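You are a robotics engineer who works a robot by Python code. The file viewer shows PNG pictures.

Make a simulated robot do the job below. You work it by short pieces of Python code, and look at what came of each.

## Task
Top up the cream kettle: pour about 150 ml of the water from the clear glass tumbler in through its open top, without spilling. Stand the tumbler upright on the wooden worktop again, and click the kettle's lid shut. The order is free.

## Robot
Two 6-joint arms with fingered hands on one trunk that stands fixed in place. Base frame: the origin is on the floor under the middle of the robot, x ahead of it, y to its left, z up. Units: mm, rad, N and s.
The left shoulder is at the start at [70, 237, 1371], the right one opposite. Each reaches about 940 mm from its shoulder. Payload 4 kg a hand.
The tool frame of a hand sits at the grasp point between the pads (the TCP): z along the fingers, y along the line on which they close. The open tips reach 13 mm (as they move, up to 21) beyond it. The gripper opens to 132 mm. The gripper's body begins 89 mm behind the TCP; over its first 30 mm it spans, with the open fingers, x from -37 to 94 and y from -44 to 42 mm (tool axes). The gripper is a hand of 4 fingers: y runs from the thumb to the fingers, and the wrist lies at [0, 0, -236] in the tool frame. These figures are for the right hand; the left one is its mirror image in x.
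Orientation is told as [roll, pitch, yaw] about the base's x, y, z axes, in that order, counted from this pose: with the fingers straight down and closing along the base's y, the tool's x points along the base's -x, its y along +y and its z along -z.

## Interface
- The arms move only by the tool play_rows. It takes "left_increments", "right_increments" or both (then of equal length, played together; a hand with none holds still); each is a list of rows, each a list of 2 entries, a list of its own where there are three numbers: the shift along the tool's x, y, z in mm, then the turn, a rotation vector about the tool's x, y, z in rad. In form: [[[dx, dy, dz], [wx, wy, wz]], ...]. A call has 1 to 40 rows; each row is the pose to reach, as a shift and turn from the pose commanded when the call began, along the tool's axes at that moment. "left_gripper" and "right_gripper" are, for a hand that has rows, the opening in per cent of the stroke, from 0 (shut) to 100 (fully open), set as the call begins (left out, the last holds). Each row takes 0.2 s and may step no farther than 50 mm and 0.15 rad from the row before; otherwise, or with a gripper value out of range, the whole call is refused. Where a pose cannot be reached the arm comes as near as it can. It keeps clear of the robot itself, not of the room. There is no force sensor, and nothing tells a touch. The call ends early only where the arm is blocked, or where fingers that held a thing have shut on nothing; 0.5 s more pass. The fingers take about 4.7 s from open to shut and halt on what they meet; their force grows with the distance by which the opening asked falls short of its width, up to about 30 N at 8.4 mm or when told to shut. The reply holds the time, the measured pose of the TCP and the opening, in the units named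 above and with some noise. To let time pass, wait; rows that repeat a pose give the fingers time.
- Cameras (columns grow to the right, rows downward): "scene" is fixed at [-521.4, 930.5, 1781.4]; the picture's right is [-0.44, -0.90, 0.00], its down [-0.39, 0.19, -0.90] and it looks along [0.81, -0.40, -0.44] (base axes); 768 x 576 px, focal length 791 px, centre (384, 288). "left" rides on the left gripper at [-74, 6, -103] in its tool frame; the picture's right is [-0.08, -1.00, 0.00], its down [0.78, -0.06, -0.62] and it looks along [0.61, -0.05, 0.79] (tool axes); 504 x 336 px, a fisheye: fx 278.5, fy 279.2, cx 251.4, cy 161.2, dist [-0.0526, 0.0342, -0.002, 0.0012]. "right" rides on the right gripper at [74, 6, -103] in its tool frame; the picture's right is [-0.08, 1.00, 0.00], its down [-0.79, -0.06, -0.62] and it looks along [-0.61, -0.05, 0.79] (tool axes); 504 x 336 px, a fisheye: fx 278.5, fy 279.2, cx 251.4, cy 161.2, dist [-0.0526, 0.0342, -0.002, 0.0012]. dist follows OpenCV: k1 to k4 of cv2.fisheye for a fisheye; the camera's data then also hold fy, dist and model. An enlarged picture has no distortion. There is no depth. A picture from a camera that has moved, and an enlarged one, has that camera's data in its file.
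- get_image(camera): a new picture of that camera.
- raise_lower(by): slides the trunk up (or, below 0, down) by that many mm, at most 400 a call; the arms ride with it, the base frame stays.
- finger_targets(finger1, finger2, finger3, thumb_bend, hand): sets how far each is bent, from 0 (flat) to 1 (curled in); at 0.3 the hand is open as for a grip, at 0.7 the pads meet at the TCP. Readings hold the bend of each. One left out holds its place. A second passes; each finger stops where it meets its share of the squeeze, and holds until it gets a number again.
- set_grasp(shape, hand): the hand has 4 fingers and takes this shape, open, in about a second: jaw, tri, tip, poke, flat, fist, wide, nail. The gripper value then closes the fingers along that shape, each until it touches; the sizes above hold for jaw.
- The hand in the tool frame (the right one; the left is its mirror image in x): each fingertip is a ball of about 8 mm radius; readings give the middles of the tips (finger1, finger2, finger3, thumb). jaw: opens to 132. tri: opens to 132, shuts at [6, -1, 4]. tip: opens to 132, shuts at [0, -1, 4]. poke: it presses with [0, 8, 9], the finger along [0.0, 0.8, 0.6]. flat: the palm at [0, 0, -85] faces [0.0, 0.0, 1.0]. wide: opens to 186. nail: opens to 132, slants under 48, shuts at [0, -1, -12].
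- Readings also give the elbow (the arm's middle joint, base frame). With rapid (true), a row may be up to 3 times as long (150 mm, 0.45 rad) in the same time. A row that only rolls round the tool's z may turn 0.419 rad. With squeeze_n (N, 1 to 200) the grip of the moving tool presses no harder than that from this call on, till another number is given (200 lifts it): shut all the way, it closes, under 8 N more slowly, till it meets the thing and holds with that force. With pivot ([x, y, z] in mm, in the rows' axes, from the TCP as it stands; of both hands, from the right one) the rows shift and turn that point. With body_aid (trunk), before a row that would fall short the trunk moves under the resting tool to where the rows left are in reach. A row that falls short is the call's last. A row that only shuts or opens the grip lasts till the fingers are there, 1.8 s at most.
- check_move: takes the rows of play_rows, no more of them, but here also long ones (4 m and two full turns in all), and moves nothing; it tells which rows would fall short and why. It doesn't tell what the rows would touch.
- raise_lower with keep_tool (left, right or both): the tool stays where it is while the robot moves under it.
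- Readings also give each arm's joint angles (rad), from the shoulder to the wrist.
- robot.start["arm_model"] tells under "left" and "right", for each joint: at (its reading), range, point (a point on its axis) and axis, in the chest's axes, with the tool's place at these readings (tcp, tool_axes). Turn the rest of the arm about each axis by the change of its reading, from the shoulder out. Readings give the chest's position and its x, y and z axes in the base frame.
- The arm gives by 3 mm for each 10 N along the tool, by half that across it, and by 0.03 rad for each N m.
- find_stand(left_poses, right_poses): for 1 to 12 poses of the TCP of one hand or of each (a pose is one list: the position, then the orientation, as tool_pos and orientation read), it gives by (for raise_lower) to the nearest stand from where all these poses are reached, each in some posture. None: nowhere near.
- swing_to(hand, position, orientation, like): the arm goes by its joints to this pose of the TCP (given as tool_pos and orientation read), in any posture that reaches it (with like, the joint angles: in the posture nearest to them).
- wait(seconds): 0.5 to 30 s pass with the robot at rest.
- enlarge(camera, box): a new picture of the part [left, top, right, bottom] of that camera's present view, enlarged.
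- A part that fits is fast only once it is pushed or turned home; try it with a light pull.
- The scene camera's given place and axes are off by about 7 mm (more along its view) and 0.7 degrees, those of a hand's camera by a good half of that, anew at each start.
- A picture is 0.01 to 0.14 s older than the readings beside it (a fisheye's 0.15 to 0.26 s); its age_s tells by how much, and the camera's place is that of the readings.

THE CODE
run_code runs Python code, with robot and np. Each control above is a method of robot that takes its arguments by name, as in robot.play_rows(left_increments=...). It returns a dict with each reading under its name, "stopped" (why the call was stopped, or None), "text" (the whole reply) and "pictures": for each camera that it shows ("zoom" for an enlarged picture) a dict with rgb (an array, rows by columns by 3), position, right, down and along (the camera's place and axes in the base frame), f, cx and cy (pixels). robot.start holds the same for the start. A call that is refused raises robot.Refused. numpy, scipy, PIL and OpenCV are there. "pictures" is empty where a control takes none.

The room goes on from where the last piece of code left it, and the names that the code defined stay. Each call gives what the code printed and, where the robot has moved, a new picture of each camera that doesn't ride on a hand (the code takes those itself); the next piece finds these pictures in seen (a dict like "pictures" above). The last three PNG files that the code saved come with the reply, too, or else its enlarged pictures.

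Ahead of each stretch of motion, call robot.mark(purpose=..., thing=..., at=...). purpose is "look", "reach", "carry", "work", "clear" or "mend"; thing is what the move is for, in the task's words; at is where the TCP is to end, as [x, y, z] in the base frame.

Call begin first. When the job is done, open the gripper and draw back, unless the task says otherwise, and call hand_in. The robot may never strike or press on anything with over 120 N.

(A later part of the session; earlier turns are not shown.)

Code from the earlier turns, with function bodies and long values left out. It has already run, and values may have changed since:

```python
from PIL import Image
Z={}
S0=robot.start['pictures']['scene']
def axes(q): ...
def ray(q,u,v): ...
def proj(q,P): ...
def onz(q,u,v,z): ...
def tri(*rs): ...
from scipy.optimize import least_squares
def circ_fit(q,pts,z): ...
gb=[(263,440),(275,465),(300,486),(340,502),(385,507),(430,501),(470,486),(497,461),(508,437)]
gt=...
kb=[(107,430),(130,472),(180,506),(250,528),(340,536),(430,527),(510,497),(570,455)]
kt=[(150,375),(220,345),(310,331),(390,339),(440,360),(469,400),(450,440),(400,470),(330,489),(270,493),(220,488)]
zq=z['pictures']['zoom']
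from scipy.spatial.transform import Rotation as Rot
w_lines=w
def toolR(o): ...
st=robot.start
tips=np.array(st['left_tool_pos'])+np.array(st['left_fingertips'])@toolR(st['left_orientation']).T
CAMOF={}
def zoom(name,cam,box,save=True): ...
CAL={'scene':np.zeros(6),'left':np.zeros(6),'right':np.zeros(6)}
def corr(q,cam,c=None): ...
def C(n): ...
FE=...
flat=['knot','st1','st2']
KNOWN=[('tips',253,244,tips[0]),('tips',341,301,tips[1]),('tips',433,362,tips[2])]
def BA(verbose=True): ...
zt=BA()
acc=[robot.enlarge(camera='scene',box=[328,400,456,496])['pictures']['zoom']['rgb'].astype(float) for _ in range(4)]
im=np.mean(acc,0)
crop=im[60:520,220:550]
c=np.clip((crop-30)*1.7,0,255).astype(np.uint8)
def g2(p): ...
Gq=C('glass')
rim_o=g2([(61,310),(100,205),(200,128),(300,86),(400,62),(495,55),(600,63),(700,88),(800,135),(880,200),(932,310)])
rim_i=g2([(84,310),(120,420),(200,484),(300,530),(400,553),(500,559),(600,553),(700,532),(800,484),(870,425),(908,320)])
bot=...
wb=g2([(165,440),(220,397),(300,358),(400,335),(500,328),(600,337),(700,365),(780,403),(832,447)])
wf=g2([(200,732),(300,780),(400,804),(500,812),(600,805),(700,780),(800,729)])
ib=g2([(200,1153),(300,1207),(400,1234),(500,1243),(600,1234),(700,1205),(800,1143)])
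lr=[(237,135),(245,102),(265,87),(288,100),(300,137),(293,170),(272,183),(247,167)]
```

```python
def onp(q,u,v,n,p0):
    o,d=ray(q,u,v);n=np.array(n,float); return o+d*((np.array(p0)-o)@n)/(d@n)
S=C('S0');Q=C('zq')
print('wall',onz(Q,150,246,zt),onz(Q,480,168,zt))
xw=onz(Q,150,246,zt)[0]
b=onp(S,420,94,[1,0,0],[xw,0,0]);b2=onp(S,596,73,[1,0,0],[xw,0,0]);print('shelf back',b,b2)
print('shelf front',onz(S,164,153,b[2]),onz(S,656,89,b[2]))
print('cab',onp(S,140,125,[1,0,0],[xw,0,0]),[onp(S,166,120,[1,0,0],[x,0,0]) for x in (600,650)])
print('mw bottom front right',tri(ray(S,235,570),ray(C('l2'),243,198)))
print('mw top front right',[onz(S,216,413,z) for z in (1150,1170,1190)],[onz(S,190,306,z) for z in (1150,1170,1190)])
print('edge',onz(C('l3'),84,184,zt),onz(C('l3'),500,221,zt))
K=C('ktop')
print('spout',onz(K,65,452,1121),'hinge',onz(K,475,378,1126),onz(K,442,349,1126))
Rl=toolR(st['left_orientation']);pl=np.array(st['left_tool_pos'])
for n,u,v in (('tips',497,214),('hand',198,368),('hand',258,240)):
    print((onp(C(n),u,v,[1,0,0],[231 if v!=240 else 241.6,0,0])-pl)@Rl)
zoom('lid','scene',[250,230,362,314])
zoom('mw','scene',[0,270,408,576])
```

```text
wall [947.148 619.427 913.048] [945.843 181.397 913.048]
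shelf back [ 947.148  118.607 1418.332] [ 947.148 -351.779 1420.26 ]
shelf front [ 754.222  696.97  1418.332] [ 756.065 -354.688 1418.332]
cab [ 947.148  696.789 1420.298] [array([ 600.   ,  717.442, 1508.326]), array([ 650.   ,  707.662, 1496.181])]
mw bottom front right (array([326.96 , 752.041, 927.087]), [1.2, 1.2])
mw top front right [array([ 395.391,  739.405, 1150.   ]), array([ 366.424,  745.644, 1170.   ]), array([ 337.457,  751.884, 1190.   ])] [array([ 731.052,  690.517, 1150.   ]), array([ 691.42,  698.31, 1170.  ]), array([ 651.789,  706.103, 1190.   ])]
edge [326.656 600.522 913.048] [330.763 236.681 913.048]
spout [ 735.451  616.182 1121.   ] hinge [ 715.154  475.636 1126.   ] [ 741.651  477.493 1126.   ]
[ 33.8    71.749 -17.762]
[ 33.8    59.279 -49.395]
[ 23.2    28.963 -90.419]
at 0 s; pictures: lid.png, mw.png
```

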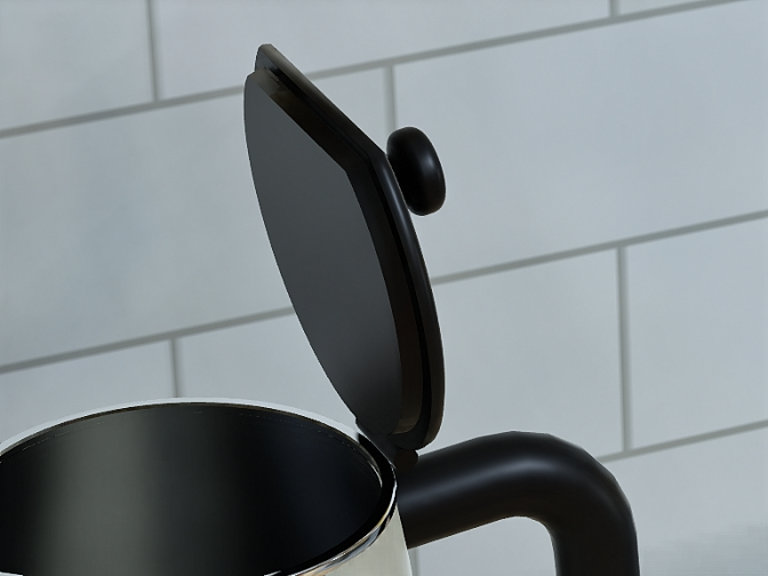

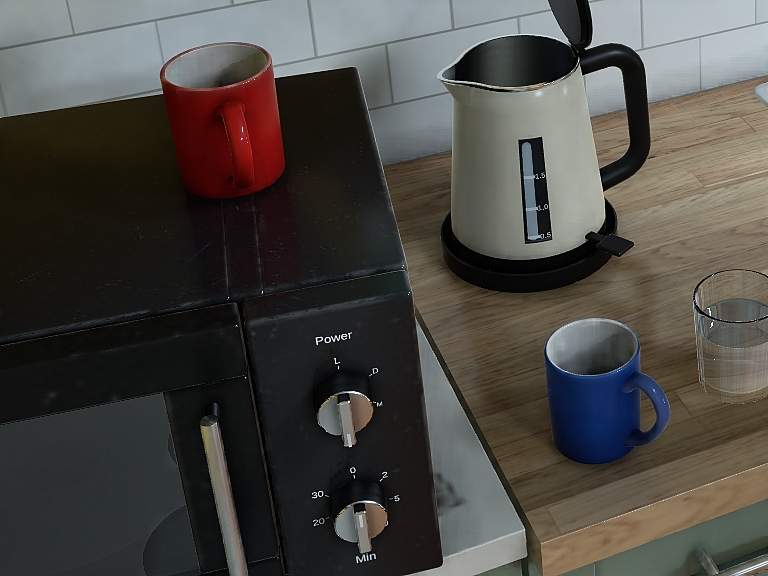

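```python
AM=robot.start['arm_model']['left']
q0=np.array(AM['at']);PT=np.array(AM['point']);AX=np.array(AM['axis']);RG=np.array(AM['range'])
def fk(q,chest=(0,0,1371)):
    Rm=np.eye(3);t=np.array(chest,float);pts=[]
    for i in range(7):
        pts.append(Rm@PT[i]+t)
        if i==2: continue
        Ri=Rot.from_rotvec(AX[i]/np.linalg.norm(AX[i])*(q[i]-q0[i])).as_matrix()
        t=t+Rm@(PT[i]-Ri@PT[i]);Rm=Rm@Ri
    return Rm@np.array(AM['tcp'])+t, Rm@np.array(AM['tool_axes']).T, np.array(pts)
idx=[0,1,3,4,5,6]
def ik(p,Rt,qs,chest=(0,0,1371)):
    def f(x):
        q=np.zeros(7);q[idx]=x;a,b,_=fk(q,chest);return np.r_[(a-p)/200,Rot.from_matrix(b@Rt.T).as_rotvec()]
    r=least_squares(f,np.clip(np.array(qs)[idx],RG[idx,0]+1e-4,RG[idx,1]-1e-4),bounds=(RG[idx,0],RG[idx,1]),max_nfev=60)
    q=np.zeros(7);q[idx]=r.x;return q,np.linalg.norm(r.fun)
def allik(p,Rt,chest=(0,0,1371),n=20):
    rng=np.random.default_rng(0);out=[]
    for _ in range(n):
        q,e=ik(p,Rt,rng.uniform(RG[:,0],RG[:,1]),chest)
        if e<1e-3 and not any(np.abs(q-o).max()<0.02 for o in out): out.append(q)
    return out
def Rside(yaw,pitch=0,roll=0):
    # fingers along yaw, pitched down by pitch; y to the left; roll about tool z (+ tips toward the thumb)
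    B=np.array([[0,0,1],[0,1,0],[-1,0,0.]])
    return Rot.from_euler('z',yaw,degrees=True).as_matrix()@Rot.from_euler('x',roll,degrees=True).as_matrix()@Rot.from_euler('y',pitch,degrees=True).as_matrix()@B
def ori(Rm): return Rot.from_matrix(Rm@np.diag([-1.,1,-1])).as_euler('xyz')
print(fk(q0))
for yaw in (0,15,30):
  for pit in (0,15):
    for q in allik(np.array([437,446,963]),Rside(yaw,pit),n=10):
        print('grasp',yaw,pit,q,fk(q)[2][3],fk(q)[2][5])
for q in allik(np.array([715,590,1190]),Rside(15,0,70)):
        print('pour',q,fk(q)[2][3],fk(q)[2][5])
```

```text
(array([ 264.1,  401.7, 1434.6]), array([[-1.   ,  0.   ,  0.001],
       [ 0.   ,  1.   ,  0.   ],
       [-0.001,  0.   , -1.   ]]), array([[  69.7,  163.7, 1371.3],
       [  69.7,  236.6, 1371.3],
       [  31.4,  324.1, 1420.7],
       [ -33.2,  528.2, 1555.2],
       [  64.5,  502.4, 1607.4],
       [ 264. ,  401.7, 1670.9],
       [ 264. ,  401.7, 1615.9]]))
grasp 0 0 [-0.729  0.767  0.     1.828  1.035  0.567  1.236] [ -78.891  485.256 1157.926] [200.7   445.995 962.975]
grasp 0 0 [-0.729  0.767  0.     1.827 -2.107 -0.567 -1.905] [ -78.887  485.283 1157.954] [200.7   446.042 963.006]
grasp 0 15 [-0.861  1.047  0.     2.009 -1.378 -0.52  -2.402] [ -45.85   546.996 1230.8  ] [ 208.75   446.046 1024.152]
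grasp 0 15 [-0.861  1.047  0.     2.009  1.764  0.52   0.739] [ -45.827  547.004 1230.797] [ 208.749  445.99  1024.148]
grasp 15 0 [-0.676  0.57   0.     1.908 -1.751 -0.586 -2.401] [ -94.829  429.955 1116.385] [208.74  384.886 962.993]
grasp 15 0 [-0.676  0.57   0.     1.908  1.391  0.586  0.74 ] [ -94.814  429.956 1116.376] [208.754 384.832 962.989]
grasp 15 15 [-0.746  0.769  0.     2.089 -1.017 -0.61  -2.931] [ -82.166  485.875 1160.975] [ 216.512  386.965 1024.138]
grasp 15 15 [-0.746  0.769  0.     2.09   2.125  0.611  0.21 ] [ -82.116  485.922 1160.996] [ 216.532  386.918 1024.162]
grasp 30 0 [-0.587  0.35   0.     1.935 -1.577 -0.687 -2.755] [ -90.831  359.624 1073.756] [232.336 327.889 962.983]
grasp 30 0 [-0.587  0.35   0.     1.935  1.565  0.687  0.386] [ -90.807  359.65  1073.754] [232.363 327.842 962.998]
grasp 30 15 [-0.618  0.477  0.     2.117  2.211  0.764 -0.102] [ -89.425  401.121 1093.722] [ 239.334  331.875 1024.169]
pour [ 0.2    0.843  0.     1.565 -0.091 -0.323  1.257] [ 147.672  504.158 1143.768] [ 486.746  528.862 1189.987]
at 0 s; pictures: none, as the robot has not moved
```

```python
from scipy.spatial.transform import Slerp
def seg(a,b,n):
    sl=Slerp([0,1],Rot.from_matrix([a[1],b[1]]))
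    return [(np.array(a[0])*(1-t)+np.array(b[0])*t,sl(t).as_matrix()) for t in np.linspace(0,1,n+1)[1:]]
def simq(poses,qs,chest=(0,0,1371)):
    out=[];es=[];q=np.array(qs)
    for p,Rm in poses:
        q,e=ik(np.array(p),Rm,q,chest);out.append(q);es.append(e)
    return np.array(out),np.array(es)
P0=(pl,Rl)
for yaw,pit in ((0,0),(15,0)):
    Rg=Rside(yaw,pit);g=np.array([436.5,445.7,963])+15*Rg[:,2];pre=g-95*Rg[:,2]+[0,0,45]
    path=seg(P0,(pre,Rg),12)+seg((pre,Rg),(g,Rg),2)
    Qs,es=simq(path,q0)
    print(yaw);
    for q,e in zip(Qs,es): print(q,round(e,3),fk(q)[2][3].round())
    for yp in (-10,0,25):
        up=(g+[20,0,170],Rg);ov=(np.array([735,600,1200]),Rside(yp));po=(np.array([735,590,1190]),Rside(yp,0,70))
        Q2,e2=simq(seg((g,Rg),up,3)+seg(up,ov,5)+seg(ov,po,1),Qs[-1])
        print(' pour yaw',yp,Q2[:,4],Q2[:,5],Q2[:,6],e2.max())
```

```text
0
[ 0.859  1.806  0.     2.252 -0.92   2.007 -0.836] 0.028 [  27.  585. 1450.]
[ 0.865  1.705  0.     2.353 -1.039  2.007 -0.739] 0.159 [  53.  592. 1426.]
[ 0.835  1.619  0.     2.467 -1.174  2.007 -0.634] 0.285 [  78.  595. 1406.]
[ 0.735  1.571  0.     2.513 -1.316  1.979 -0.596] 0.408 [  93.  595. 1392.]
[ 0.577  1.571  0.     2.513 -1.468  1.89  -0.604] 0.538 [  96.  595. 1388.]
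[ 0.39   1.571  0.     2.513 -1.651  1.78  -0.593] 0.659 [  98.  595. 1383.]
[ 0.164  1.571  0.     2.513 -1.891  1.64  -0.546] 0.76 [ 100.  595. 1377.]
[-0.213  1.572  0.     2.513 -2.375  1.42  -0.365] 0.825 [ 100.  595. 1365.]
[-0.54   1.558  0.     2.513 -2.862  1.289 -0.113] 0.796 [  94.  595. 1351.]
[-0.556  1.526  0.     2.513 -2.862  1.273 -0.126] 0.823 [  88.  595. 1341.]
[-0.567  1.486  0.     2.513 -2.862  1.261 -0.15 ] 0.901 [  80.  594. 1329.]
[-0.566  1.291  0.     2.358 -2.862  1.011 -0.416] 1.01 [  43.  581. 1271.]
[-0.892  0.9    0.     1.932 -1.932 -0.71  -2.009] 0.0 [ -84.  517. 1207.]
[-0.683  0.749  0.     1.812 -2.121 -0.528 -1.899] 0.0 [ -72.  481. 1148.]
 pour yaw -10 [-1.707 -1.3   -1.222 -1.232 -1.312 -1.336 -1.291 -1.287 -1.252] [-0.641 -1.168 -1.229 -1.022 -0.774 -0.771 -0.938 -1.002 -1.01 ] [-2.158 -2.176 -2.276 -2.147 -1.973 -1.689 -1.375 -1.08  -2.341] 0.15112016211130955
 pour yaw 0 [-1.707 -1.3   -1.222 -1.174 -1.16  -1.107 -1.038 -1.012 -0.975] [-0.641 -1.168 -1.229 -1.04  -0.811 -0.84  -0.937 -0.934 -0.962] [-2.158 -2.176 -2.276 -2.201 -2.118 -1.868 -1.591 -1.347 -2.592] 0.15112016211130955
 pour yaw 25 [-1.707 -1.3   -1.222 -1.042 -0.866 -0.614 -0.406 -0.221 -0.199] [-0.641 -1.168 -1.229 -1.087 -0.92  -1.178 -1.162 -1.063 -1.094] [-2.158 -2.176 -2.276 -2.319 -2.386 -2.027 -1.879 -1.793 -3.002] 0.15112016211130955
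15
[ 0.863  1.807  0.     2.264 -0.925  2.007 -0.815] 0.015 [  26.  585. 1450.]
[ 0.871  1.707  0.     2.379 -1.051  2.007 -0.694] 0.129 [  52.  592. 1427.]
[ 0.839  1.624  0.     2.509 -1.193  2.007 -0.564] 0.236 [  76.  595. 1407.]
[ 0.728  1.571  0.     2.513 -1.332  1.991 -0.542] 0.355 [  93.  595. 1392.]
[ 0.567  1.571  0.     2.513 -1.489  1.906 -0.534] 0.484 [  96.  595. 1388.]
[ 0.377  1.571  0.     2.513 -1.679  1.8   -0.506] 0.601 [  99.  595. 1383.]
[ 0.148  1.571  0.     2.513 -1.928  1.668 -0.44 ] 0.697 [ 101.  595. 1376.]
[-0.257  1.572  0.     2.513 -2.458  1.453 -0.233] 0.751 [ 100.  595. 1364.]
[-0.566  1.632  0.     2.513 -2.862  1.341  0.059] 0.708 [ 108.  594. 1373.]
[-0.604  1.657  0.     2.513 -2.862  1.326  0.128] 0.73 [ 113.  594. 1379.]
[-1.152  2.566  0.     2.513 -2.862  1.738  1.338] 0.649 [ 357.  432. 1465.]
[-1.152  2.566  0.     2.513 -2.862  1.722  1.384] 0.751 [ 357.  432. 1465.]
[-1.152  2.566  0.     2.427 -2.862  1.629  1.358] 0.746 [ 357.  432. 1465.]
[-1.152  2.566  0.     2.295 -2.862  1.477  1.314] 0.758 [ 357.  432. 1465.]
 pour yaw -10 [-2.862 -2.862 -2.862 -2.862 -2.862 -1.198 -0.646 -1.    -2.   ] [ 1.655  1.775  1.781  1.579  1.363 -0.358  0.125  0.496  0.253] [ 1.365  1.373  1.307  1.207  1.116 -2.231 -3.002 -2.862 -3.002] 0.6454671250644707
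 pour yaw 0 [-2.862 -2.862 -2.862 -2.862 -2.862 -2.862 -2.862 -1.434 -2.07 ] [1.655 1.775 1.781 1.598 1.403 1.187 0.084 0.241 0.203] [ 1.365  1.373  1.307  1.221  1.145  1.074 -0.816 -2.415 -3.002] 0.6454671250644707
 pour yaw 25 [-2.862 -2.862 -2.862 -2.862 -2.862 -2.862 -2.862 -2.862 -2.862] [1.655 1.775 1.781 1.641 1.489 1.323 1.141 0.943 0.938] [ 1.365  1.373  1.307  1.254  1.206  1.163  1.127  1.102 -0.121] 0.6454671250644707
at 0 s; pictures: none, as the robot has not moved
```

```python
print('mug handle',tri(ray(C('l3'),117,141),ray(C('zq'),409,490)))
print('mug rim',circ_fit(C('zq'),[(293,425),(310,402),(338,394),(367,400),(384,421),(370,442),(338,451),(305,443)],zt+96))
qg=np.array([-0.7,0.65,0,1.87,1.25,0.57,0.9])
for yg in (10,):
  Rg=Rside(yg);g=np.array([436.3,445.7,963])+13*Rg[:,2]
  for yp in (-5,-10,-15):
    for ch in (1371,1440):
        up=(g+[30,0,110],Rside(yp*0.5));mid=(np.array([600,520,1200]),Rside(yp));ov=(np.array([745,605,1215]),Rside(yp));po=(np.array([745,595,1190]),Rside(yp,0,70))
        Q2,e2=simq([(g,Rg)]+seg((g,Rg),up,2)+seg(up,mid,3)+seg(mid,ov,3)+seg(ov,po,2),qg,(0,0,ch))
        print('pour yaw',yp,ch,e2.max().round(3),'elbow',fk(Q2[-1],(0,0,ch))[2][3]);print(Q2[:,4:].T.round(2))
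zoom('cam','scene',[420,0,620,150])
```

```text
mug handle (array([355.343, 553.661, 970.588]), [0.4, 0.4])
mug rim (array([421.044, 589.144,  39.12 ]), np.float64(0.9185919965964118))
pour yaw -5 1371 0.12 elbow [ 296.948  507.326 1438.398]
[[1.3  1.51 1.8  1.83 1.84 1.81 1.83 1.92 1.97 2.   2.03]
 [0.54 0.61 1.09 1.   0.85 0.65 0.68 0.88 0.93 0.95 0.98]
 [0.88 0.86 1.02 1.06 1.13 1.22 1.46 1.73 1.97 1.35 0.72]]
pour yaw -5 1440 0.071 elbow [ 192.966  485.24  1211.343]
[[ 0.86  1.02  1.23  1.44  1.56  1.56  0.63 -0.53 -0.73 -0.92 -0.89]
 [ 0.54  0.49  0.52  0.53  0.52  0.42  0.14  0.24  0.45  0.42  0.42]
 [ 1.22  1.18  1.15  1.11  1.15  1.25  2.    3.    3.    2.6   1.94]]
pour yaw -10 1371 0.132 elbow [ 292.717  511.276 1436.514]
[[1.3  1.48 1.74 1.73 1.68 1.53 1.63 1.77 1.84 1.87 1.89]
 [0.54 0.61 1.08 0.97 0.82 0.62 0.69 0.91 0.98 0.99 0.98]
 [0.88 0.9  1.08 1.16 1.29 1.5  1.66 1.88 2.11 1.47 0.82]]
pour yaw -10 1440 0.069 elbow [ 205.06   486.204 1219.363]
[[ 0.86  0.98  1.14  1.31  1.37  1.24  0.08 -0.54 -0.76 -0.88 -0.86]
 [ 0.54  0.49  0.52  0.53  0.52  0.42  0.25  0.39  0.61  0.57  0.57]
 [ 1.22  1.23  1.25  1.26  1.36  1.58  2.55  3.    3.    2.54  1.89]]
pour yaw -15 1371 0.135 elbow [ 289.556  514.139 1435.107]
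[[1.3  1.45 1.68 1.63 1.5  1.25 1.47 1.65 1.72 1.75 1.77]
 [0.54 0.61 1.06 0.95 0.8  0.62 0.76 0.97 1.01 1.   0.99]
 [0.88 0.95 1.13 1.26 1.47 1.79 1.85 2.02 2.21 1.56 0.92]]
pour yaw -15 1440 0.062 elbow [ 221.872  485.339 1229.562]
[[ 0.86  0.94  1.05  1.17  1.16  0.86 -0.17 -0.57 -0.82 -0.89 -0.87]
 [ 0.54  0.49  0.53  0.54  0.52  0.43  0.38  0.55  0.79  0.73  0.73]
 [ 1.22  1.28  1.36  1.42  1.58  1.94  2.79  3.    3.    2.5   1.86]]
at 0 s; pictures: cam.png
```

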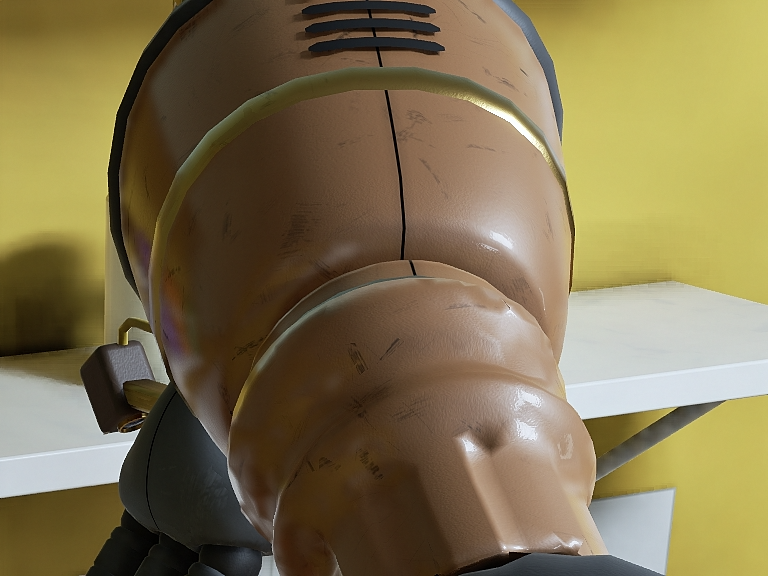

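```python
K=C('ktop')
kc=circ_fit(K,kt,1121.3)[0];print(kc)
def lidfit(x):
    a,s,zz,w=x;u=np.array([np.cos(a),np.sin(a),0]);v=np.array([np.sin(a),-np.cos(a),0]);m=np.array([kc[0],kc[1],zz])+s*u
    return np.r_[proj(K,m+w*v)[0]-[367,56],proj(K,m-w*v)[0]-[459,142]]
r=least_squares(lidfit,[1.5,-40,1230,30]);print(np.degrees(r.x[0]),r.x[1:])
a=np.radians(85.5);ku=np.array([np.cos(a),np.sin(a),0]);kv=np.array([np.sin(a),-np.cos(a),0]);KC=np.array([kc[0],kc[1],1121.3])
for nm,u,v in (('knob',484,154),('hinge',459,364),('spout',65,452),('handle top',560,357),('handle out',657,480),('under',392,114)):
    p=onp(K,u,v,kv,KC);print(nm,p,((p-KC)@ku).round(1),(p[2]-KC[2]).round(1))
```

```text
[729.808 536.607  60.545]
90.46724602210803 [ -49.02  1227.788   42.201]
knob [ 724.167  464.941 1204.924] -71.9 83.6
hinge [ 725.159  477.546 1127.421] -59.2 6.1
spout [ 736.058  616.027 1120.681] 79.7 -0.6
handle top [ 722.274  440.889 1123.174] -96.0 1.9
handle out [ 719.563  406.433 1067.264] -130.6 -54.0
under [ 726.631  496.242 1224.837] -40.5 103.5
at 0 s; pictures: none, as the robot has not moved
```

```python
GC=np.array([436.0,445.8,zt]);HG=50;DG=13
Rg=Rside(25);g=GC+[0,0,HG]+DG*Rg[:,2];pre=g-105*Rg[:,2]+[0,0,55]
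qpre,e=ik(pre,Rg,qg);print(pre,qpre,e)
for t in np.linspace(0,1,11):
    p,Rm,pts=fk(q0*(1-t)+qpre*t);d=(pre-pl)/np.linalg.norm(pre-pl)
    print(round(t,1),p.round(),Rm[:,2].round(2),'elbow',pts[3].round(),'wrist',pts[5].round(),np.linalg.norm(np.cross(p-pl,d)).round())
def pourpose(lip,th,psi,al):
    ax=np.array([np.cos(np.radians(al)),np.sin(np.radians(al)),0]);pd=np.array([ax[1],-ax[0],0])
    T=Rot.from_rotvec(ax*np.radians(th)).as_matrix();R0_=Rside(psi)
    off=-39.8*pd-np.array([0,0,90-HG])+DG*R0_[:,2]
    return np.array(lip)+T@off,T@R0_
for psi,al in ((25,0),(25,-8),(30,0),(20,0)):
    lip=KC+[-5,20,0]
    pp=[pourpose(lip+[0,0,h],th,psi,al) for th,h in ((0,115),(20,100),(38,85),(55,65),(72,50))]
    up=(g+[30,5,110],Rg);mid=(np.array([590,520,1190]),Rside(psi))
    Q2,e2=simq([(g,Rg)]+seg((g,Rg),up,2)+seg(up,mid,3)+seg(mid,pp[0],3)+pp[1:],qpre)
    print(psi,al,e2.max().round(3),'elbow',fk(Q2[-1])[2][3],'wrist',fk(Q2[-1])[2][5]);print(Q2[:,[1,3,4,5,6]].T.round(2))
```

```text
[ 352.62   406.919 1018.048] [-0.914  0.412  0.     2.223  1.494  0.743  0.443] 7.229064403085102e-13
0.0 [ 264.  402. 1435.] [ 0.  0. -1.] elbow [ -33.  528. 1555.] wrist [ 264.  402. 1671.] 1.0
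0.1 [ 278.  331. 1393.] [-0.19 -0.37 -0.91] elbow [  23.  560. 1521.] wrist [ 323.  417. 1608.] 71.0
0.2 [ 278.  269. 1382.] [-0.38 -0.67 -0.64] elbow [  67.  583. 1470.] wrist [ 367.  427. 1533.] 133.0
0.3 [ 282.  230. 1395.] [-0.47 -0.85 -0.23] elbow [  95.  594. 1408.] wrist [ 393.  431. 1450.] 172.0
0.4 [ 302.  220. 1416.] [-0.42 -0.88  0.22] elbow [ 102.  594. 1340.] wrist [ 401.  428. 1364.] 185.0
0.5 [ 341.  239. 1424.] [-0.21 -0.76  0.61] elbow [  89.  582. 1273.] wrist [ 390.  419. 1279.] 178.0
0.6 [ 387.  279. 1400.] [ 0.11 -0.53  0.84] elbow [  56.  560. 1214.] wrist [ 362.  405. 1202.] 167.0
0.7 [ 425.  329. 1338.] [ 0.45 -0.24  0.86] elbow [   8.  527. 1168.] wrist [ 319.  386. 1134.] 155.0
0.8 [ 437.  374. 1242.] [0.73 0.05 0.68] elbow [ -50.  486. 1141.] wrist [ 264.  362. 1080.] 132.0
0.9 [ 412.  402. 1128.] [0.89 0.28 0.37] elbow [-112.  436. 1133.] wrist [ 203.  336. 1041.] 81.0
1.0 [ 353.  407. 1018.] [ 0.91  0.42 -0.  ] elbow [-171.  380. 1146.] wrist [ 138.  307. 1018.] 0.0
25 0 0.0 elbow [ 198.68   465.764 1125.769] wrist [ 522.433  577.793 1107.028]
[[ 0.43  0.55  0.71  0.87  1.    1.06  0.91  0.79  0.7   0.69  0.69  0.69
   0.69]
 [ 1.91  2.06  2.19  2.19  2.17  2.11  1.93  1.73  1.51  1.42  1.32  1.22
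   1.13]
 [ 1.55  1.83  2.07  2.27  2.45  2.61  2.7   2.78  2.86  2.4   1.61  0.77
   0.33]
 [ 0.64  0.71  0.83  0.9   0.93  0.9   0.74  0.61  0.48  0.31  0.23  0.29
   0.42]
 [ 0.47  0.25  0.11  0.07  0.04 -0.05 -0.27 -0.47 -0.65 -0.53 -0.04  0.52
   0.69]]
25 -8 0.0 elbow [ 234.33   451.13  1133.999] wrist [ 541.137  595.318 1081.114]
[[ 0.43  0.55  0.71  0.87  1.    1.06  0.9   0.78  0.69  0.67  0.66  0.64
   0.64]
 [ 1.91  2.06  2.19  2.19  2.17  2.11  1.93  1.72  1.49  1.37  1.23  1.06
   0.88]
 [ 1.55  1.83  2.07  2.27  2.45  2.61  2.7   2.79  2.86  2.17  1.05  0.42
   0.11]
 [ 0.64  0.71  0.83  0.9   0.93  0.9   0.74  0.6   0.47  0.28  0.28  0.47
   0.7 ]
 [ 0.47  0.25  0.11  0.07  0.04 -0.05 -0.28 -0.49 -0.68 -0.32  0.52  0.88
   0.9 ]]
30 0 0.0 elbow [ 210.94   454.014 1121.861] wrist [ 531.429  572.452 1090.595]
[[ 0.43  0.55  0.71  0.82  0.9   0.91  0.81  0.72  0.65  0.64  0.64  0.64
   0.65]
 [ 1.91  2.06  2.19  2.2   2.17  2.11  1.93  1.73  1.51  1.41  1.3   1.17
   1.06]
 [ 1.55  1.83  2.07  2.27  2.45  2.61  2.67  2.71  2.74  2.25  1.53  0.8
   0.37]
 [ 0.64  0.71  0.83  0.91  0.95  0.96  0.82  0.7   0.57  0.39  0.32  0.39
   0.53]
 [ 0.47  0.25  0.11  0.02 -0.08 -0.22 -0.36 -0.49 -0.61 -0.45 -0.01  0.45
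   0.61]]
20 0 0.04 elbow [ 188.81   477.177 1131.773] wrist [ 514.977  583.358 1124.143]
[[ 0.43  0.55  0.71  0.92  1.12  1.25  1.01  0.86  0.73  0.74  0.74  0.73
   0.74]
 [ 1.91  2.06  2.19  2.19  2.16  2.1   1.92  1.72  1.49  1.42  1.34  1.25
   1.18]
 [ 1.55  1.83  2.07  2.26  2.42  2.56  2.7   2.84  2.86  2.6   1.7   0.66
   0.23]
 [ 0.64  0.71  0.83  0.9   0.92  0.86  0.65  0.51  0.37  0.23  0.14  0.2
   0.32]
 [ 0.47  0.25  0.11  0.13  0.18  0.19 -0.15 -0.44 -0.62 -0.67 -0.08  0.67
   0.82]]
at 0 s; pictures: none, as the robot has not moved
```

```python
pre=g-80*Rg[:,2]+[0,0,75]
qpre,e=ik(pre,Rg,qg);print(pre,qpre,e,ori(Rg))
robot.mark(purpose='reach',thing='clear glass tumbler',at=[float(x) for x in g.round()])
o=ori(Rg);print(np.abs(toolR(o)-Rg).max())
r=robot.swing_to(hand='left',position=pre.tolist(),orientation=o.tolist(),like=qpre.tolist())
print(r['text'])
CMD=(pre.copy(),Rg.copy())
def snap(name,cam='left',scale=2):
    q=robot.get_image(camera=cam)['pictures'][cam];Z[name]=q;CAMOF[name]=cam
    im=Image.fromarray(q['rgb']);im.resize((im.width*scale,im.height*scale),Image.LANCZOS).save(name+'.png');return q
snap('p1');zoom('p1z','left',[100,20,400,320]);
```

```text
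solution.py:74: UserWarning: Gimbal lock detected. Setting third angle to zero since it is not possible to uniquely determine all angles.
[ 375.277  417.485 1038.048] [-0.875  0.515  0.     2.262  1.661  0.794  0.337] 1.6777521674395795e-15 [ 0.436 -1.571  0.   ]
4.440892098500626e-16
Traceback (most recent call last):
  File "code17", line 5, in <module>
    r=robot.swing_to(hand='left',position=pre.tolist(),orientation=o.tolist(),like=qpre.tolist())
Refused: it found no way there; nothing moved
at 0 s; pictures: scene
```

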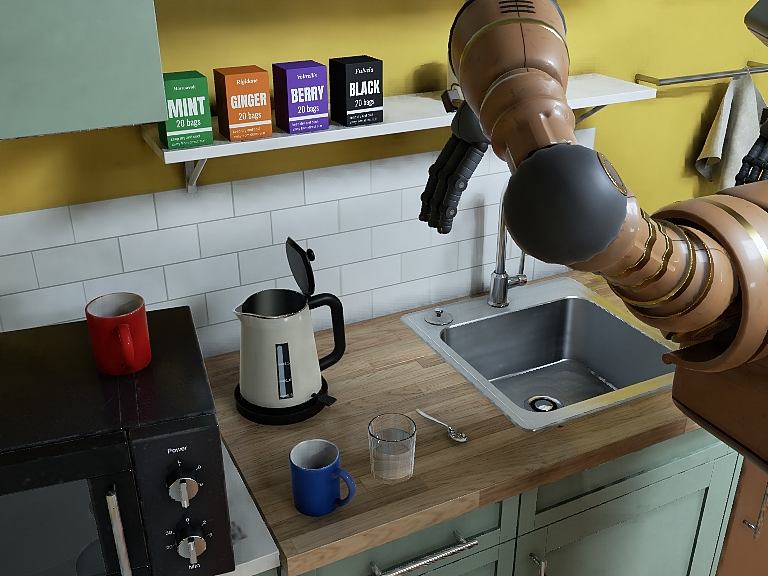

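```python
import warnings;warnings.filterwarnings('ignore')
CMD=(pl.copy(),Rl.copy())
def rows(poses,base=None):
    p0,R0_=CMD if base is None else base
    return [[(R0_.T@(np.array(p)-p0)).round(2).tolist(),Rot.from_matrix(R0_.T@Rm).as_rotvec().round(5).tolist()] for p,Rm in poses]
def dev(qa,qb):
    a=fk(qa)[0];b=fk(qb)[0];d=(b-a)/np.linalg.norm(b-a);P=np.array([fk(qa*(1-t)+qb*t)[0] for t in np.linspace(0,1,41)])
    return np.linalg.norm(np.cross(P-a,d),axis=1).max(), np.linalg.norm(P-np.linspace(a,b,41),axis=1).max()
print(dev(q0,qpre))
jp=[fk(q0*(1-t)+qpre*t)[:2] for t in np.linspace(0,1,31)[1:]]
r=robot.check_move(left_increments=rows(jp));print(r)
print(robot.check_move(left_increments=rows([(pre,Rg)]))['text'])
print(robot.find_stand(left_poses=[list(pre)+list(ori(Rg)),list(g)+list(ori(Rg))]))
```

```text
(np.float64(183.46866313050202), np.float64(271.54366248431876))
{'stopped': None, 'text': 'left hand would fall short: row 20 (row 20: joint 5 at its end (1 is at the shoulder); short by 25.0 mm and 4.782 rad; another posture of the arm reaches the last pose; with body_aid the robot looks for a place from which the rows are in reach)\nleft fingertips at the last pose, as now bent (base frame): [[348.0, 487.0, 1061.0], [348.0, 488.0, 1038.0], [348.0, 488.0, 1015.0], [411.0, 351.0, 1038.0]]', 'left hand would fall short': 'row 20 (row 20: joint 5 at its end (1 is at the shoulder); short by 25.0 mm and 4.782 rad; another posture of the arm reaches the last pose; with body_aid the robot looks for a place from which the rows are in reach)', 'left fingertips at the last pose, as now bent (base frame)': [[348.0, 487.0, 1061.0], [348.0, 488.0, 1038.0], [348.0, 488.0, 1015.0], [411.0, 351.0, 1038.0]], 'pictures': {}}
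left hand would fall short: row 1 (row 1: joint 5 at its end (1 is at the shoulder); short by 375.0 mm and 1.466 rad; another posture of the arm reaches the last pose; with body_aid the robot looks for a place from which the rows are in reach)
left fingertips at the last pose, as now bent (base frame): [[348.0, 487.0, 1061.0], [348.0, 488.0, 1038.0], [348.0, 488.0, 1015.0], [411.0, 351.0, 1038.0]]
{'stopped': None, 'text': 'by: 0.0', 'by': 0.0, 'pictures': {}}
at 0 s; pictures: scene
```

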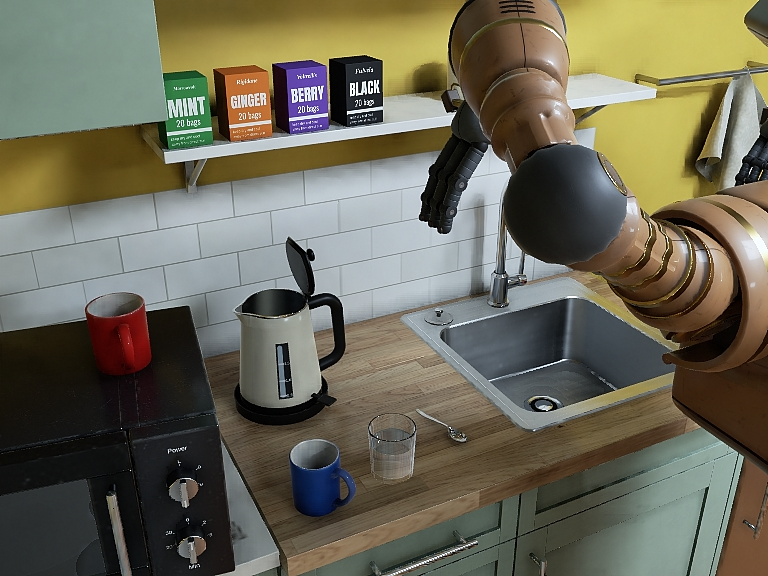

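```python
from scipy.optimize import minimize
def plen(qa,qb,n=8):
    F=[fk(qa*(1-t)+qb*t) for t in np.linspace(0,1,n+1)]
    return sum(np.linalg.norm(F[i+1][0]-F[i][0]) for i in range(n)),sum(Rot.from_matrix(F[i+1][1]@F[i][1].T).magnitude() for i in range(n))
print(plen(q0,qpre))
def cost(x):
    q=np.zeros(7);q[idx]=x;a=plen(q0,q,6);b=plen(q,qpre,6);return a[0]+b[0]+120*(a[1]+b[1])
for j2 in (1.2,0.9):
    x0=((q0+qpre)/2)[idx];x0[1]=j2
    r=minimize(cost,x0,bounds=[(-1,2),(j2-0.01,j2),(0.5,2.35),(-2.5,2.5),(0.35,1.9),(-2.8,2.8)],options={'maxiter':40})
    qm=np.zeros(7);qm[idx]=r.x;print(qm,plen(q0,qm),plen(qm,qpre),dev(q0,qm))
    for qa,qb in ((q0,qm),(qm,qpre)):
        for t in np.linspace(0,1,5)[1:]:
            p,Rm,pts=fk(qa*(1-t)+qb*t);print(p.round(),Rm[:,2].round(2),Rm[:,1].round(2),'elbow',pts[3].round(),'wrist',pts[5].round())
    if j2==1.2: qm12=qm
    else: qm09=qm
```

```text
(np.float64(784.501986101879), 5.111406016808109)
[-0.32   1.19   0.     1.621  0.245  1.9    0.067] (np.float64(225.07270086201402), 2.554428539744836) (np.float64(308.17597139825864), 2.5098263700244954) (np.float64(64.06554066359588), np.float64(65.77579789838103))
[ 288.  359. 1395.] [-0.3  -0.44 -0.85] [-0.25  0.89 -0.38] elbow [  46.  571. 1503.] wrist [ 359.  463. 1594.]
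[ 307.  340. 1369.] [-0.5  -0.76 -0.41] [-0.61  0.65 -0.45] elbow [  93.  592. 1419.] wrist [ 425.  520. 1467.]
[ 329.  356. 1336.] [-0.46 -0.87  0.15] [-0.88  0.43 -0.22] elbow [  97.  592. 1322.] wrist [ 438.  562. 1301.]
[ 339.  405. 1273.] [-0.18 -0.75  0.64] [-0.93  0.34  0.15] elbow [  57.  569. 1235.] wrist [ 381.  582. 1122.]
[ 376.  417. 1271.] [ 0.2  -0.38  0.9 ] [-0.89  0.32  0.33] elbow [  15.  542. 1190.] wrist [ 330.  507. 1058.]
[ 404.  451. 1219.] [0.56 0.07 0.82] [-0.74  0.48  0.47] elbow [ -37.  506. 1159.] wrist [ 270.  435. 1025.]
[ 403.  460. 1126.] [0.81 0.38 0.45] [-0.55  0.74  0.37] elbow [ -94.  463. 1144.] wrist [ 212.  371. 1020.]
[ 375.  417. 1038.] [ 0.91  0.42 -0.  ] [-0.42  0.91  0.  ] elbow [-150.  413. 1147.] wrist [ 161.  318. 1038.]
[-0.184  0.9    0.     1.605  0.252  1.9    0.202] (np.float64(241.42419163827378), 2.690985560329094) (np.float64(299.18858102443113), 2.32019860245158) (np.float64(68.69559613635684), np.float64(71.73413809455701))
[ 291.  354. 1395.] [-0.28 -0.49 -0.82] [-0.25  0.87 -0.43] elbow [  52.  579. 1480.] wrist [ 358.  470. 1590.]
[ 312.  334. 1372.] [-0.49 -0.8  -0.33] [-0.61  0.59 -0.53] elbow [ 102.  595. 1370.] wrist [ 428.  524. 1451.]
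[ 334.  353. 1338.] [-0.47 -0.83  0.29] [-0.87  0.39 -0.3 ] elbow [ 104.  574. 1250.] wrist [ 446.  549. 1268.]
[ 344.  400. 1261.] [-0.21 -0.56  0.8 ] [-0.93  0.38  0.02] elbow [  60.  517. 1147.] wrist [ 394.  533. 1072.]
[ 373.  426. 1262.] [ 0.13 -0.18  0.97] [-0.91  0.37  0.19] elbow [  12.  495. 1127.] wrist [ 341.  468. 1032.]
[ 398.  460. 1212.] [0.5  0.21 0.84] [-0.78  0.52  0.33] elbow [ -41.  470. 1120.] wrist [ 280.  410. 1014.]
[ 401.  464. 1123.] [0.77 0.44 0.45] [-0.6   0.75  0.28] elbow [ -96.  442. 1127.] wrist [ 218.  359. 1017.]
[ 375.  417. 1038.] [ 0.91  0.42 -0.  ] [-0.42  0.91  0.  ] elbow [-150.  413. 1147.] wrist [ 161.  318. 1038.]
at 0 s; pictures: none, as the robot has not moved
```

```python
def plen2(qa,qb,n=6):
    F=[fk(qa*(1-t)+qb*t) for t in np.linspace(0,1,n+1)]
    l=sum(np.linalg.norm(F[i+1][0]-F[i][0]) for i in range(n));w=sum(np.linalg.norm(F[i+1][2][5]-F[i][2][5]) for i in range(n))
    ro=sum(Rot.from_matrix(F[i+1][1]@F[i][1].T).magnitude() for i in range(n))
    pen=sum(max(0,190-np.linalg.norm(f[2][5]-o))**2 for f in F for o in ([436,446,1003],[410,585,1010]))
    return l+1.2*w+100*ro+pen
def cost(x):
    q=np.zeros(7);q[idx]=x;return plen2(q0,q)+plen2(q,qpre)
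x0=((q0+qpre)/2)[idx];x0[1]=1.0
r=minimize(cost,x0,bounds=[(-1,2),(0.7,1.05),(0.5,2.35),(-2.5,2.5),(0.35,1.85),(-2.8,2.8)],options={'maxiter':60})
qm=np.zeros(7);qm[idx]=r.x;print(qm,plen(q0,qm),plen(qm,qpre),dev(q0,qm))
for qa,qb in ((q0,qm),(qm,qpre)):
    for t in np.linspace(0,1,6)[1:]:
        p,Rm,pts=fk(qa*(1-t)+qb*t);print(p.round(),Rm[:,2].round(2),Rm[:,1].round(2),'elbow',pts[3].round(),'wrist',pts[5].round())
```

```text
[-0.844  0.7    0.     2.262  0.508  1.515  0.349] (np.float64(317.9153301375928), 3.4781491700927023) (np.float64(312.97132979352705), 1.4549616500219533) (np.float64(102.03119577162079), np.float64(124.95114581643574))
[ 267.  320. 1354.] [-0.39 -0.43 -0.81] [-0.18  0.9  -0.39] elbow [  59.  577. 1489.] wrist [ 360.  422. 1546.]
[ 243.  259. 1327.] [-0.66 -0.7  -0.29] [-0.54  0.7  -0.47] elbow [ 100.  595. 1382.] wrist [ 397.  424. 1395.]
[ 234.  239. 1333.] [-0.59 -0.72  0.37] [-0.81  0.55 -0.21] elbow [  77.  582. 1270.] wrist [ 372.  409. 1246.]
[ 249.  264. 1326.] [-0.2  -0.49  0.85] [-0.81  0.56  0.14] elbow [  -4.  538. 1189.] wrist [ 295.  381. 1126.]
[ 255.  323. 1277.] [ 0.3  -0.08  0.95] [-0.67  0.69  0.27] elbow [-114.  468. 1166.] wrist [ 184.  343. 1053.]
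[ 299.  361. 1252.] [0.51 0.1  0.86] [-0.65  0.7   0.3 ] elbow [-122.  457. 1161.] wrist [ 180.  338. 1049.]
[ 334.  395. 1209.] [0.67 0.26 0.69] [-0.6   0.74  0.3 ] elbow [-129.  447. 1157.] wrist [ 175.  333. 1046.]
[ 358.  418. 1155.] [0.79 0.38 0.47] [-0.54  0.8   0.26] elbow [-136.  436. 1154.] wrist [ 170.  328. 1043.]
[ 371.  426. 1096.] [0.87 0.44 0.23] [-0.48  0.87  0.15] elbow [-143.  424. 1150.] wrist [ 166.  323. 1041.]
[ 375.  417. 1038.] [ 0.91  0.42 -0.  ] [-0.42  0.91  0.  ] elbow [-150.  413. 1147.] wrist [ 161.  318. 1038.]
at 0 s; pictures: none, as the robot has not moved
```

```python
for qm in (np.array([-0.5,0.95,0,2.05,0.8,1.0,0.05]),np.array([-0.55,0.85,0,2.08,1.0,0.9,0.15])):
    print(qm,plen(q0,qm),plen(qm,qpre),dev(q0,qm))
    for qa,qb in ((q0,qm),(qm,qpre)):
        for t in np.linspace(0,1,6)[1:]:
            p,Rm,pts=fk(qa*(1-t)+qb*t);print(p.round(),Rm[:,2].round(2),Rm[:,1].round(2),'elbow',pts[3].round(),'wrist',pts[5].round())
```

```text
[-0.5   0.95  0.    2.05  0.8   1.    0.05] (np.float64(458.30194186263543), 3.6862796621427627) (np.float64(253.26432869786697), 1.5590533076951698) (np.float64(156.83448577595348), np.float64(162.72335870909896))
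[ 290.  307. 1387.] [-0.24 -0.52 -0.82] [-0.16  0.85 -0.5 ] elbow [  44.  570. 1503.] wrist [ 347.  430. 1581.]
[ 307.  244. 1390.] [-0.39 -0.87 -0.31] [-0.56  0.49 -0.67] elbow [  92.  592. 1421.] wrist [ 400.  448. 1464.]
[ 352.  237. 1404.] [-0.26 -0.92  0.31] [-0.93  0.15 -0.34] elbow [  99.  592. 1326.] wrist [ 413.  453. 1332.]
[ 419.  284. 1371.] [ 0.15 -0.68  0.72] [-0.96  0.06  0.27] elbow [  65.  570. 1237.] wrist [ 382.  445. 1201.]
[ 462.  358. 1258.] [ 0.63 -0.27  0.72] [-0.65  0.32  0.69] elbow [  -3.  528. 1173.] wrist [ 312.  423. 1087.]
[ 458.  381. 1223.] [ 0.75 -0.08  0.66] [-0.54  0.5   0.68] elbow [ -31.  509. 1159.] wrist [ 281.  400. 1067.]
[ 448.  400. 1180.] [0.84 0.09 0.54] [-0.45  0.67  0.58] elbow [ -60.  488. 1149.] wrist [ 250.  378. 1053.]
[ 430.  414. 1133.] [0.89 0.24 0.38] [-0.4   0.81  0.43] elbow [ -90.  464. 1143.] wrist [ 220.  357. 1043.]
[ 406.  420. 1085.] [0.92 0.35 0.19] [-0.39  0.89  0.22] elbow [-121.  439. 1143.] wrist [ 190.  337. 1038.]
[ 375.  417. 1038.] [ 0.91  0.42 -0.  ] [-0.42  0.91  0.  ] elbow [-150.  413. 1147.] wrist [ 161.  318. 1038.]
[-0.55  0.85  0.    2.08  1.    0.9   0.15] (np.float64(540.5034286881076), 4.05848099727541) (np.float64(208.08168471809358), 1.1825530111839457) (np.float64(173.94825735546152), np.float64(194.49545113212062))
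[ 288.  296. 1389.] [-0.26 -0.57 -0.78] [-0.18  0.82 -0.54] elbow [  48.  573. 1497.] wrist [ 351.  430. 1573.]
[ 308.  233. 1404.] [-0.4  -0.9  -0.19] [-0.63  0.42 -0.66] elbow [  95.  594. 1406.] wrist [ 402.  445. 1448.]
[ 365.  241. 1420.] [-0.18 -0.86  0.47] [-0.97  0.1  -0.2 ] elbow [  96.  589. 1304.] wrist [ 408.  446. 1310.]
[ 441.  308. 1365.] [ 0.31 -0.52  0.8 ] [-0.89  0.15  0.44] elbow [  52.  559. 1213.] wrist [ 368.  431. 1177.]
[ 472.  385. 1215.] [ 0.78 -0.07  0.62] [-0.5   0.54  0.68] elbow [ -27.  506. 1153.] wrist [ 288.  401. 1068.]
[ 461.  398. 1182.] [0.84 0.06 0.54] [-0.43  0.68  0.6 ] elbow [ -51.  489. 1146.] wrist [ 262.  383. 1055.]
[ 445.  409. 1147.] [0.89 0.18 0.43] [-0.39  0.79  0.48] elbow [ -76.  472. 1141.] wrist [ 236.  366. 1046.]
[ 426.  416. 1110.] [0.91 0.28 0.29] [-0.38  0.87  0.33] elbow [-101.  453. 1140.] wrist [ 210.  349. 1040.]
[ 402.  419. 1073.] [0.92 0.36 0.15] [-0.39  0.91  0.17] elbow [-126.  434. 1142.] wrist [ 185.  333. 1038.]
[ 375.  417. 1038.] [ 0.91  0.42 -0.  ] [-0.42  0.91  0.  ] elbow [-150.  413. 1147.] wrist [ 161.  318. 1038.]
at 0 s; pictures: none, as the robot has not moved
```

```python
def snap(name,cam='left',scale=2):
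    q=robot.get_image(camera=cam)['pictures'][cam];Z[name]=q;CAMOF[name]=cam
    im=Image.fromarray(q['rgb']);im.resize((im.width*scale,im.height*scale),Image.LANCZOS).save(name+'.png');return q
def show(r):
    global LAST,MEAS
    LAST=r;MEAS=(np.array(r['left_tool_pos']),toolR(r['left_orientation']))
    print('stopped',r['stopped'],'t',r['t'],'pos',r['left_tool_pos'],'err',(MEAS[0]-CMD[0]).round(1),np.degrees(Rot.from_matrix(MEAS[1]@CMD[1].T).as_rotvec()).round(2),'open',r['left_opening'],'q',r['left_joint angles'],'chest',r['chest position'])
def play(poses,**kw):
    global CMD
    r=robot.play_rows(left_increments=rows(poses),**kw);CMD=(np.array(poses[-1][0],float),poses[-1][1].copy());show(r);return r
def chk(poses):
    t=robot.check_move(left_increments=rows(poses))['text'];print(t);return 'would fall short: row' not in t
qm=np.array([-0.5,0.95,0,2.05,0.8,1.0,0.05]);pm,Rm_,_=fk(qm);Rm_=Rot.from_matrix(Rm_).as_matrix()
robot.mark(purpose='reach',thing='clear glass tumbler',at=[float(x) for x in g.round()])
r=robot.swing_to(hand='left',position=pm.tolist(),orientation=ori(Rm_).tolist(),like=qm.tolist())
CMD=(pm,Rm_);show(r)
if r['stopped'] is None:
    ts=np.linspace(0,1,15)[1:]
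    path=[fk(qm*(1-t)+qpre*t)[:2] for t in ts];path[-1]=(pre,Rg)
    if chk(path):
        play(path);snap('p1');zoom('p1z','left',[100,0,400,300]);
```

```text
Traceback (most recent call last):
  File "code22", line 15, in <module>
    r=robot.swing_to(hand='left',position=pm.tolist(),orientation=ori(Rm_).tolist(),like=qm.tolist())
Refused: it found no way there; nothing moved
at 0 s; pictures: scene
```

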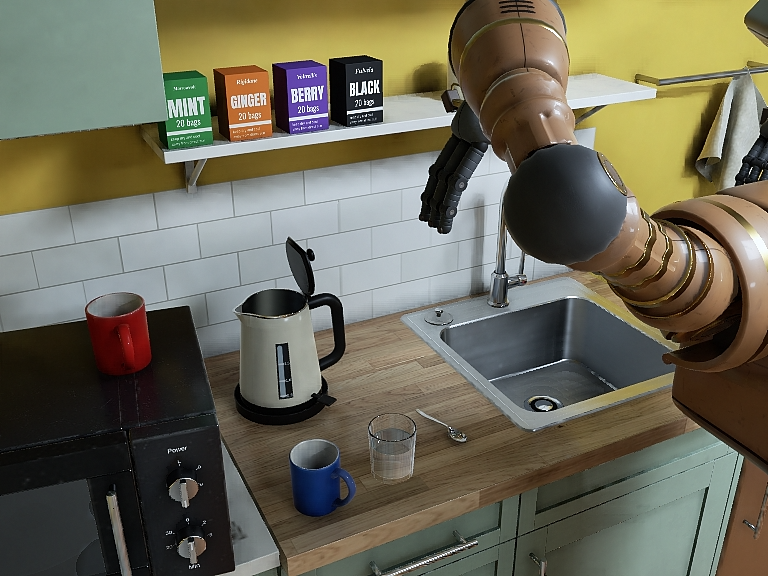

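```python
cands=[np.array([-0.25,1.1,0,1.95,0.2,1.2,-0.2]),np.array([-0.2,1.15,0,2.0,-0.2,1.1,-0.1]),np.array([-0.1,1.15,0,2.05,-0.7,1.1,0.0])]
for qm in cands:
    print(qm,plen(q0,qm),plen(qm,qpre),dev(q0,qm))
    for qa,qb in ((q0,qm),(qm,qpre)):
        for t in np.linspace(0,1,5)[1:]:
            p,Rm,pts=fk(qa*(1-t)+qb*t);print(p.round(),Rm[:,2].round(2),Rm[:,1].round(2),'elbow',pts[3].round(),'wrist',pts[5].round())
```

```text
[-0.25  1.1   0.    1.95  0.2   1.2  -0.2 ] (np.float64(294.2408220883865), 2.697309091574153) (np.float64(347.19752937390905), 2.56444024985237) (np.float64(72.96120831142164), np.float64(79.15528553529174))
[ 305.  323. 1383.] [-0.19 -0.5  -0.85] [-0.15  0.87 -0.47] elbow [  47.  574. 1495.] wrist [ 351.  441. 1582.]
[ 333.  265. 1364.] [-0.32 -0.86 -0.4 ] [-0.52  0.51 -0.68] elbow [  95.  594. 1404.] wrist [ 409.  467. 1459.]
[ 374.  250. 1354.] [-0.21 -0.96  0.16] [-0.89  0.12 -0.43] elbow [  99.  588. 1300.] wrist [ 424.  478. 1315.]
[ 425.  282. 1307.] [ 0.15 -0.79  0.59] [-0.99 -0.08  0.15] elbow [  60.  556. 1206.] wrist [ 389.  469. 1167.]
[ 439.  325. 1294.] [ 0.42 -0.44  0.79] [-0.85  0.12  0.52] elbow [  16.  529. 1168.] wrist [ 339.  429. 1107.]
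[ 446.  378. 1235.] [ 0.7  -0.05  0.71] [-0.61  0.47  0.63] elbow [ -36.  496. 1145.] wrist [ 280.  389. 1066.]
[ 426.  414. 1140.] [0.87 0.27 0.41] [-0.44  0.79  0.42] elbow [ -93.  457. 1138.] wrist [ 220.  352. 1044.]
[ 375.  417. 1038.] [ 0.91  0.42 -0.  ] [-0.42  0.91  0.  ] elbow [-150.  413. 1147.] wrist [ 161.  318. 1038.]
[-0.2   1.15  0.    2.   -0.2   1.1  -0.1 ] (np.float64(303.43671551044156), 2.3709469160733434) (np.float64(376.2846039319143), 2.9598567098799284) (np.float64(29.490499309790614), np.float64(45.02461329381032))
[ 319.  336. 1374.] [-0.12 -0.42 -0.9 ] [-0.17  0.9  -0.4 ] elbow [  44.  572. 1499.] wrist [ 346.  436. 1586.]
[ 353.  275. 1332.] [-0.21 -0.78 -0.59] [-0.51  0.6  -0.62] elbow [  92.  593. 1413.] wrist [ 402.  459. 1472.]
[ 385.  237. 1301.] [-0.15 -0.98 -0.16] [-0.86  0.21 -0.46] elbow [ 102.  590. 1315.] wrist [ 421.  468. 1339.]
[ 420.  231. 1256.] [ 0.1  -0.97  0.23] [-1.   -0.09  0.03] elbow [  71.  564. 1222.] wrist [ 398.  460. 1203.]
[ 425.  261. 1285.] [ 0.32 -0.69  0.65] [-0.87  0.05  0.49] elbow [  28.  536. 1177.] wrist [ 349.  424. 1132.]
[ 440.  329. 1254.] [ 0.64 -0.24  0.73] [-0.61  0.42  0.67] elbow [ -27.  502. 1148.] wrist [ 289.  387. 1081.]
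[ 430.  393. 1160.] [0.87 0.18 0.46] [-0.41  0.78  0.47] elbow [ -88.  460. 1138.] wrist [ 225.  351. 1050.]
[ 375.  417. 1038.] [ 0.91  0.42 -0.  ] [-0.42  0.91  0.  ] elbow [-150.  413. 1147.] wrist [ 161.  318. 1038.]
[-0.1   1.15  0.    2.05 -0.7   1.1   0.  ] (np.float64(347.29430782462055), 1.942213746734409) (np.float64(460.35026040137683), 3.4469336040706704) (np.float64(23.975099259052964), np.float64(33.932970025938005))
[ 331.  356. 1367.] [-0.04 -0.32 -0.95] [-0.18  0.93 -0.31] elbow [  40.  572. 1498.] wrist [ 340.  432. 1591.]
[ 375.  302. 1304.] [-0.08 -0.63 -0.77] [-0.47  0.71 -0.53] elbow [  90.  593. 1414.] wrist [ 394.  451. 1487.]
[ 404.  252. 1249.] [-0.06 -0.86 -0.5 ] [-0.78  0.35 -0.52] elbow [ 106.  590. 1317.] wrist [ 418.  456. 1367.]
[ 424.  214. 1196.] [ 0.07 -0.98 -0.2 ] [-0.98 -0.03 -0.21] elbow [  86.  564. 1223.] wrist [ 407.  445. 1244.]
[ 399.  205. 1266.] [ 0.15 -0.88  0.44] [-0.95 -0.    0.32] elbow [  43.  536. 1174.] wrist [ 363.  414. 1161.]
[ 421.  280. 1276.] [ 0.5  -0.43  0.75] [-0.68  0.34  0.65] elbow [ -16.  502. 1144.] wrist [ 302.  381. 1099.]
[ 429.  373. 1187.] [0.83 0.1  0.55] [-0.42  0.76  0.5 ] elbow [ -83.  460. 1134.] wrist [ 233.  349. 1058.]
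[ 375.  417. 1038.] [ 0.91  0.42 -0.  ] [-0.42  0.91  0.  ] elbow [-150.  413. 1147.] wrist [ 161.  318. 1038.]
at 0 s; pictures: none, as the robot has not moved
```

```python
done=False
for qm in cands:
    pm,Rm_,_=fk(qm);Rm_=Rot.from_matrix(Rm_).as_matrix()
    try:
        r=robot.swing_to(hand='left',position=pm.tolist(),orientation=ori(Rm_).tolist(),like=qm.tolist())
        CMD=(pm,Rm_);show(r);done=True;break
    except robot.Refused as e: print(qm,e)
if done and r['stopped'] is None and np.abs(np.array(r['left_joint angles'])-qm).max()<0.25:
    ts=np.linspace(0,1,23)[1:]
    path=[fk(qm*(1-t)+qpre*t)[:2] for t in ts];path[-1]=(pre,Rg)
    if chk(path):
        play(path);snap('p1');zoom('p1z','left',[100,0,400,300]);
```

```text
[-0.25  1.1   0.    1.95  0.2   1.2  -0.2 ] it found no way there; nothing moved
[-0.2   1.15  0.    2.   -0.2   1.1  -0.1 ] it found no way there; nothing moved
stopped None t 3.4 pos [423.4, 214.3, 1195.8] err [-0.3 -0.  -0.7] [-0.12  0.19 -0.16] open 131.8 q [-0.098, 1.145, 0.0, 2.049, -0.702, 1.103, 0.005] chest [-0.1, -0.6, 1370.6]
left hand would fall short: row 21, 22 (row 21: the arm can't take that pose from this posture; short by 14.0 mm and 2.845 rad; another posture of the arm reaches the last pose; with body_aid the robot looks for a place from which the rows are in reach)
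left fingertips at the last pose, as now bent (base frame): [[349.0, 487.0, 1061.0], [349.0, 487.0, 1038.0], [349.0, 487.0, 1015.0], [411.0, 350.0, 1038.0]]
at 3 s; pictures: scene
```

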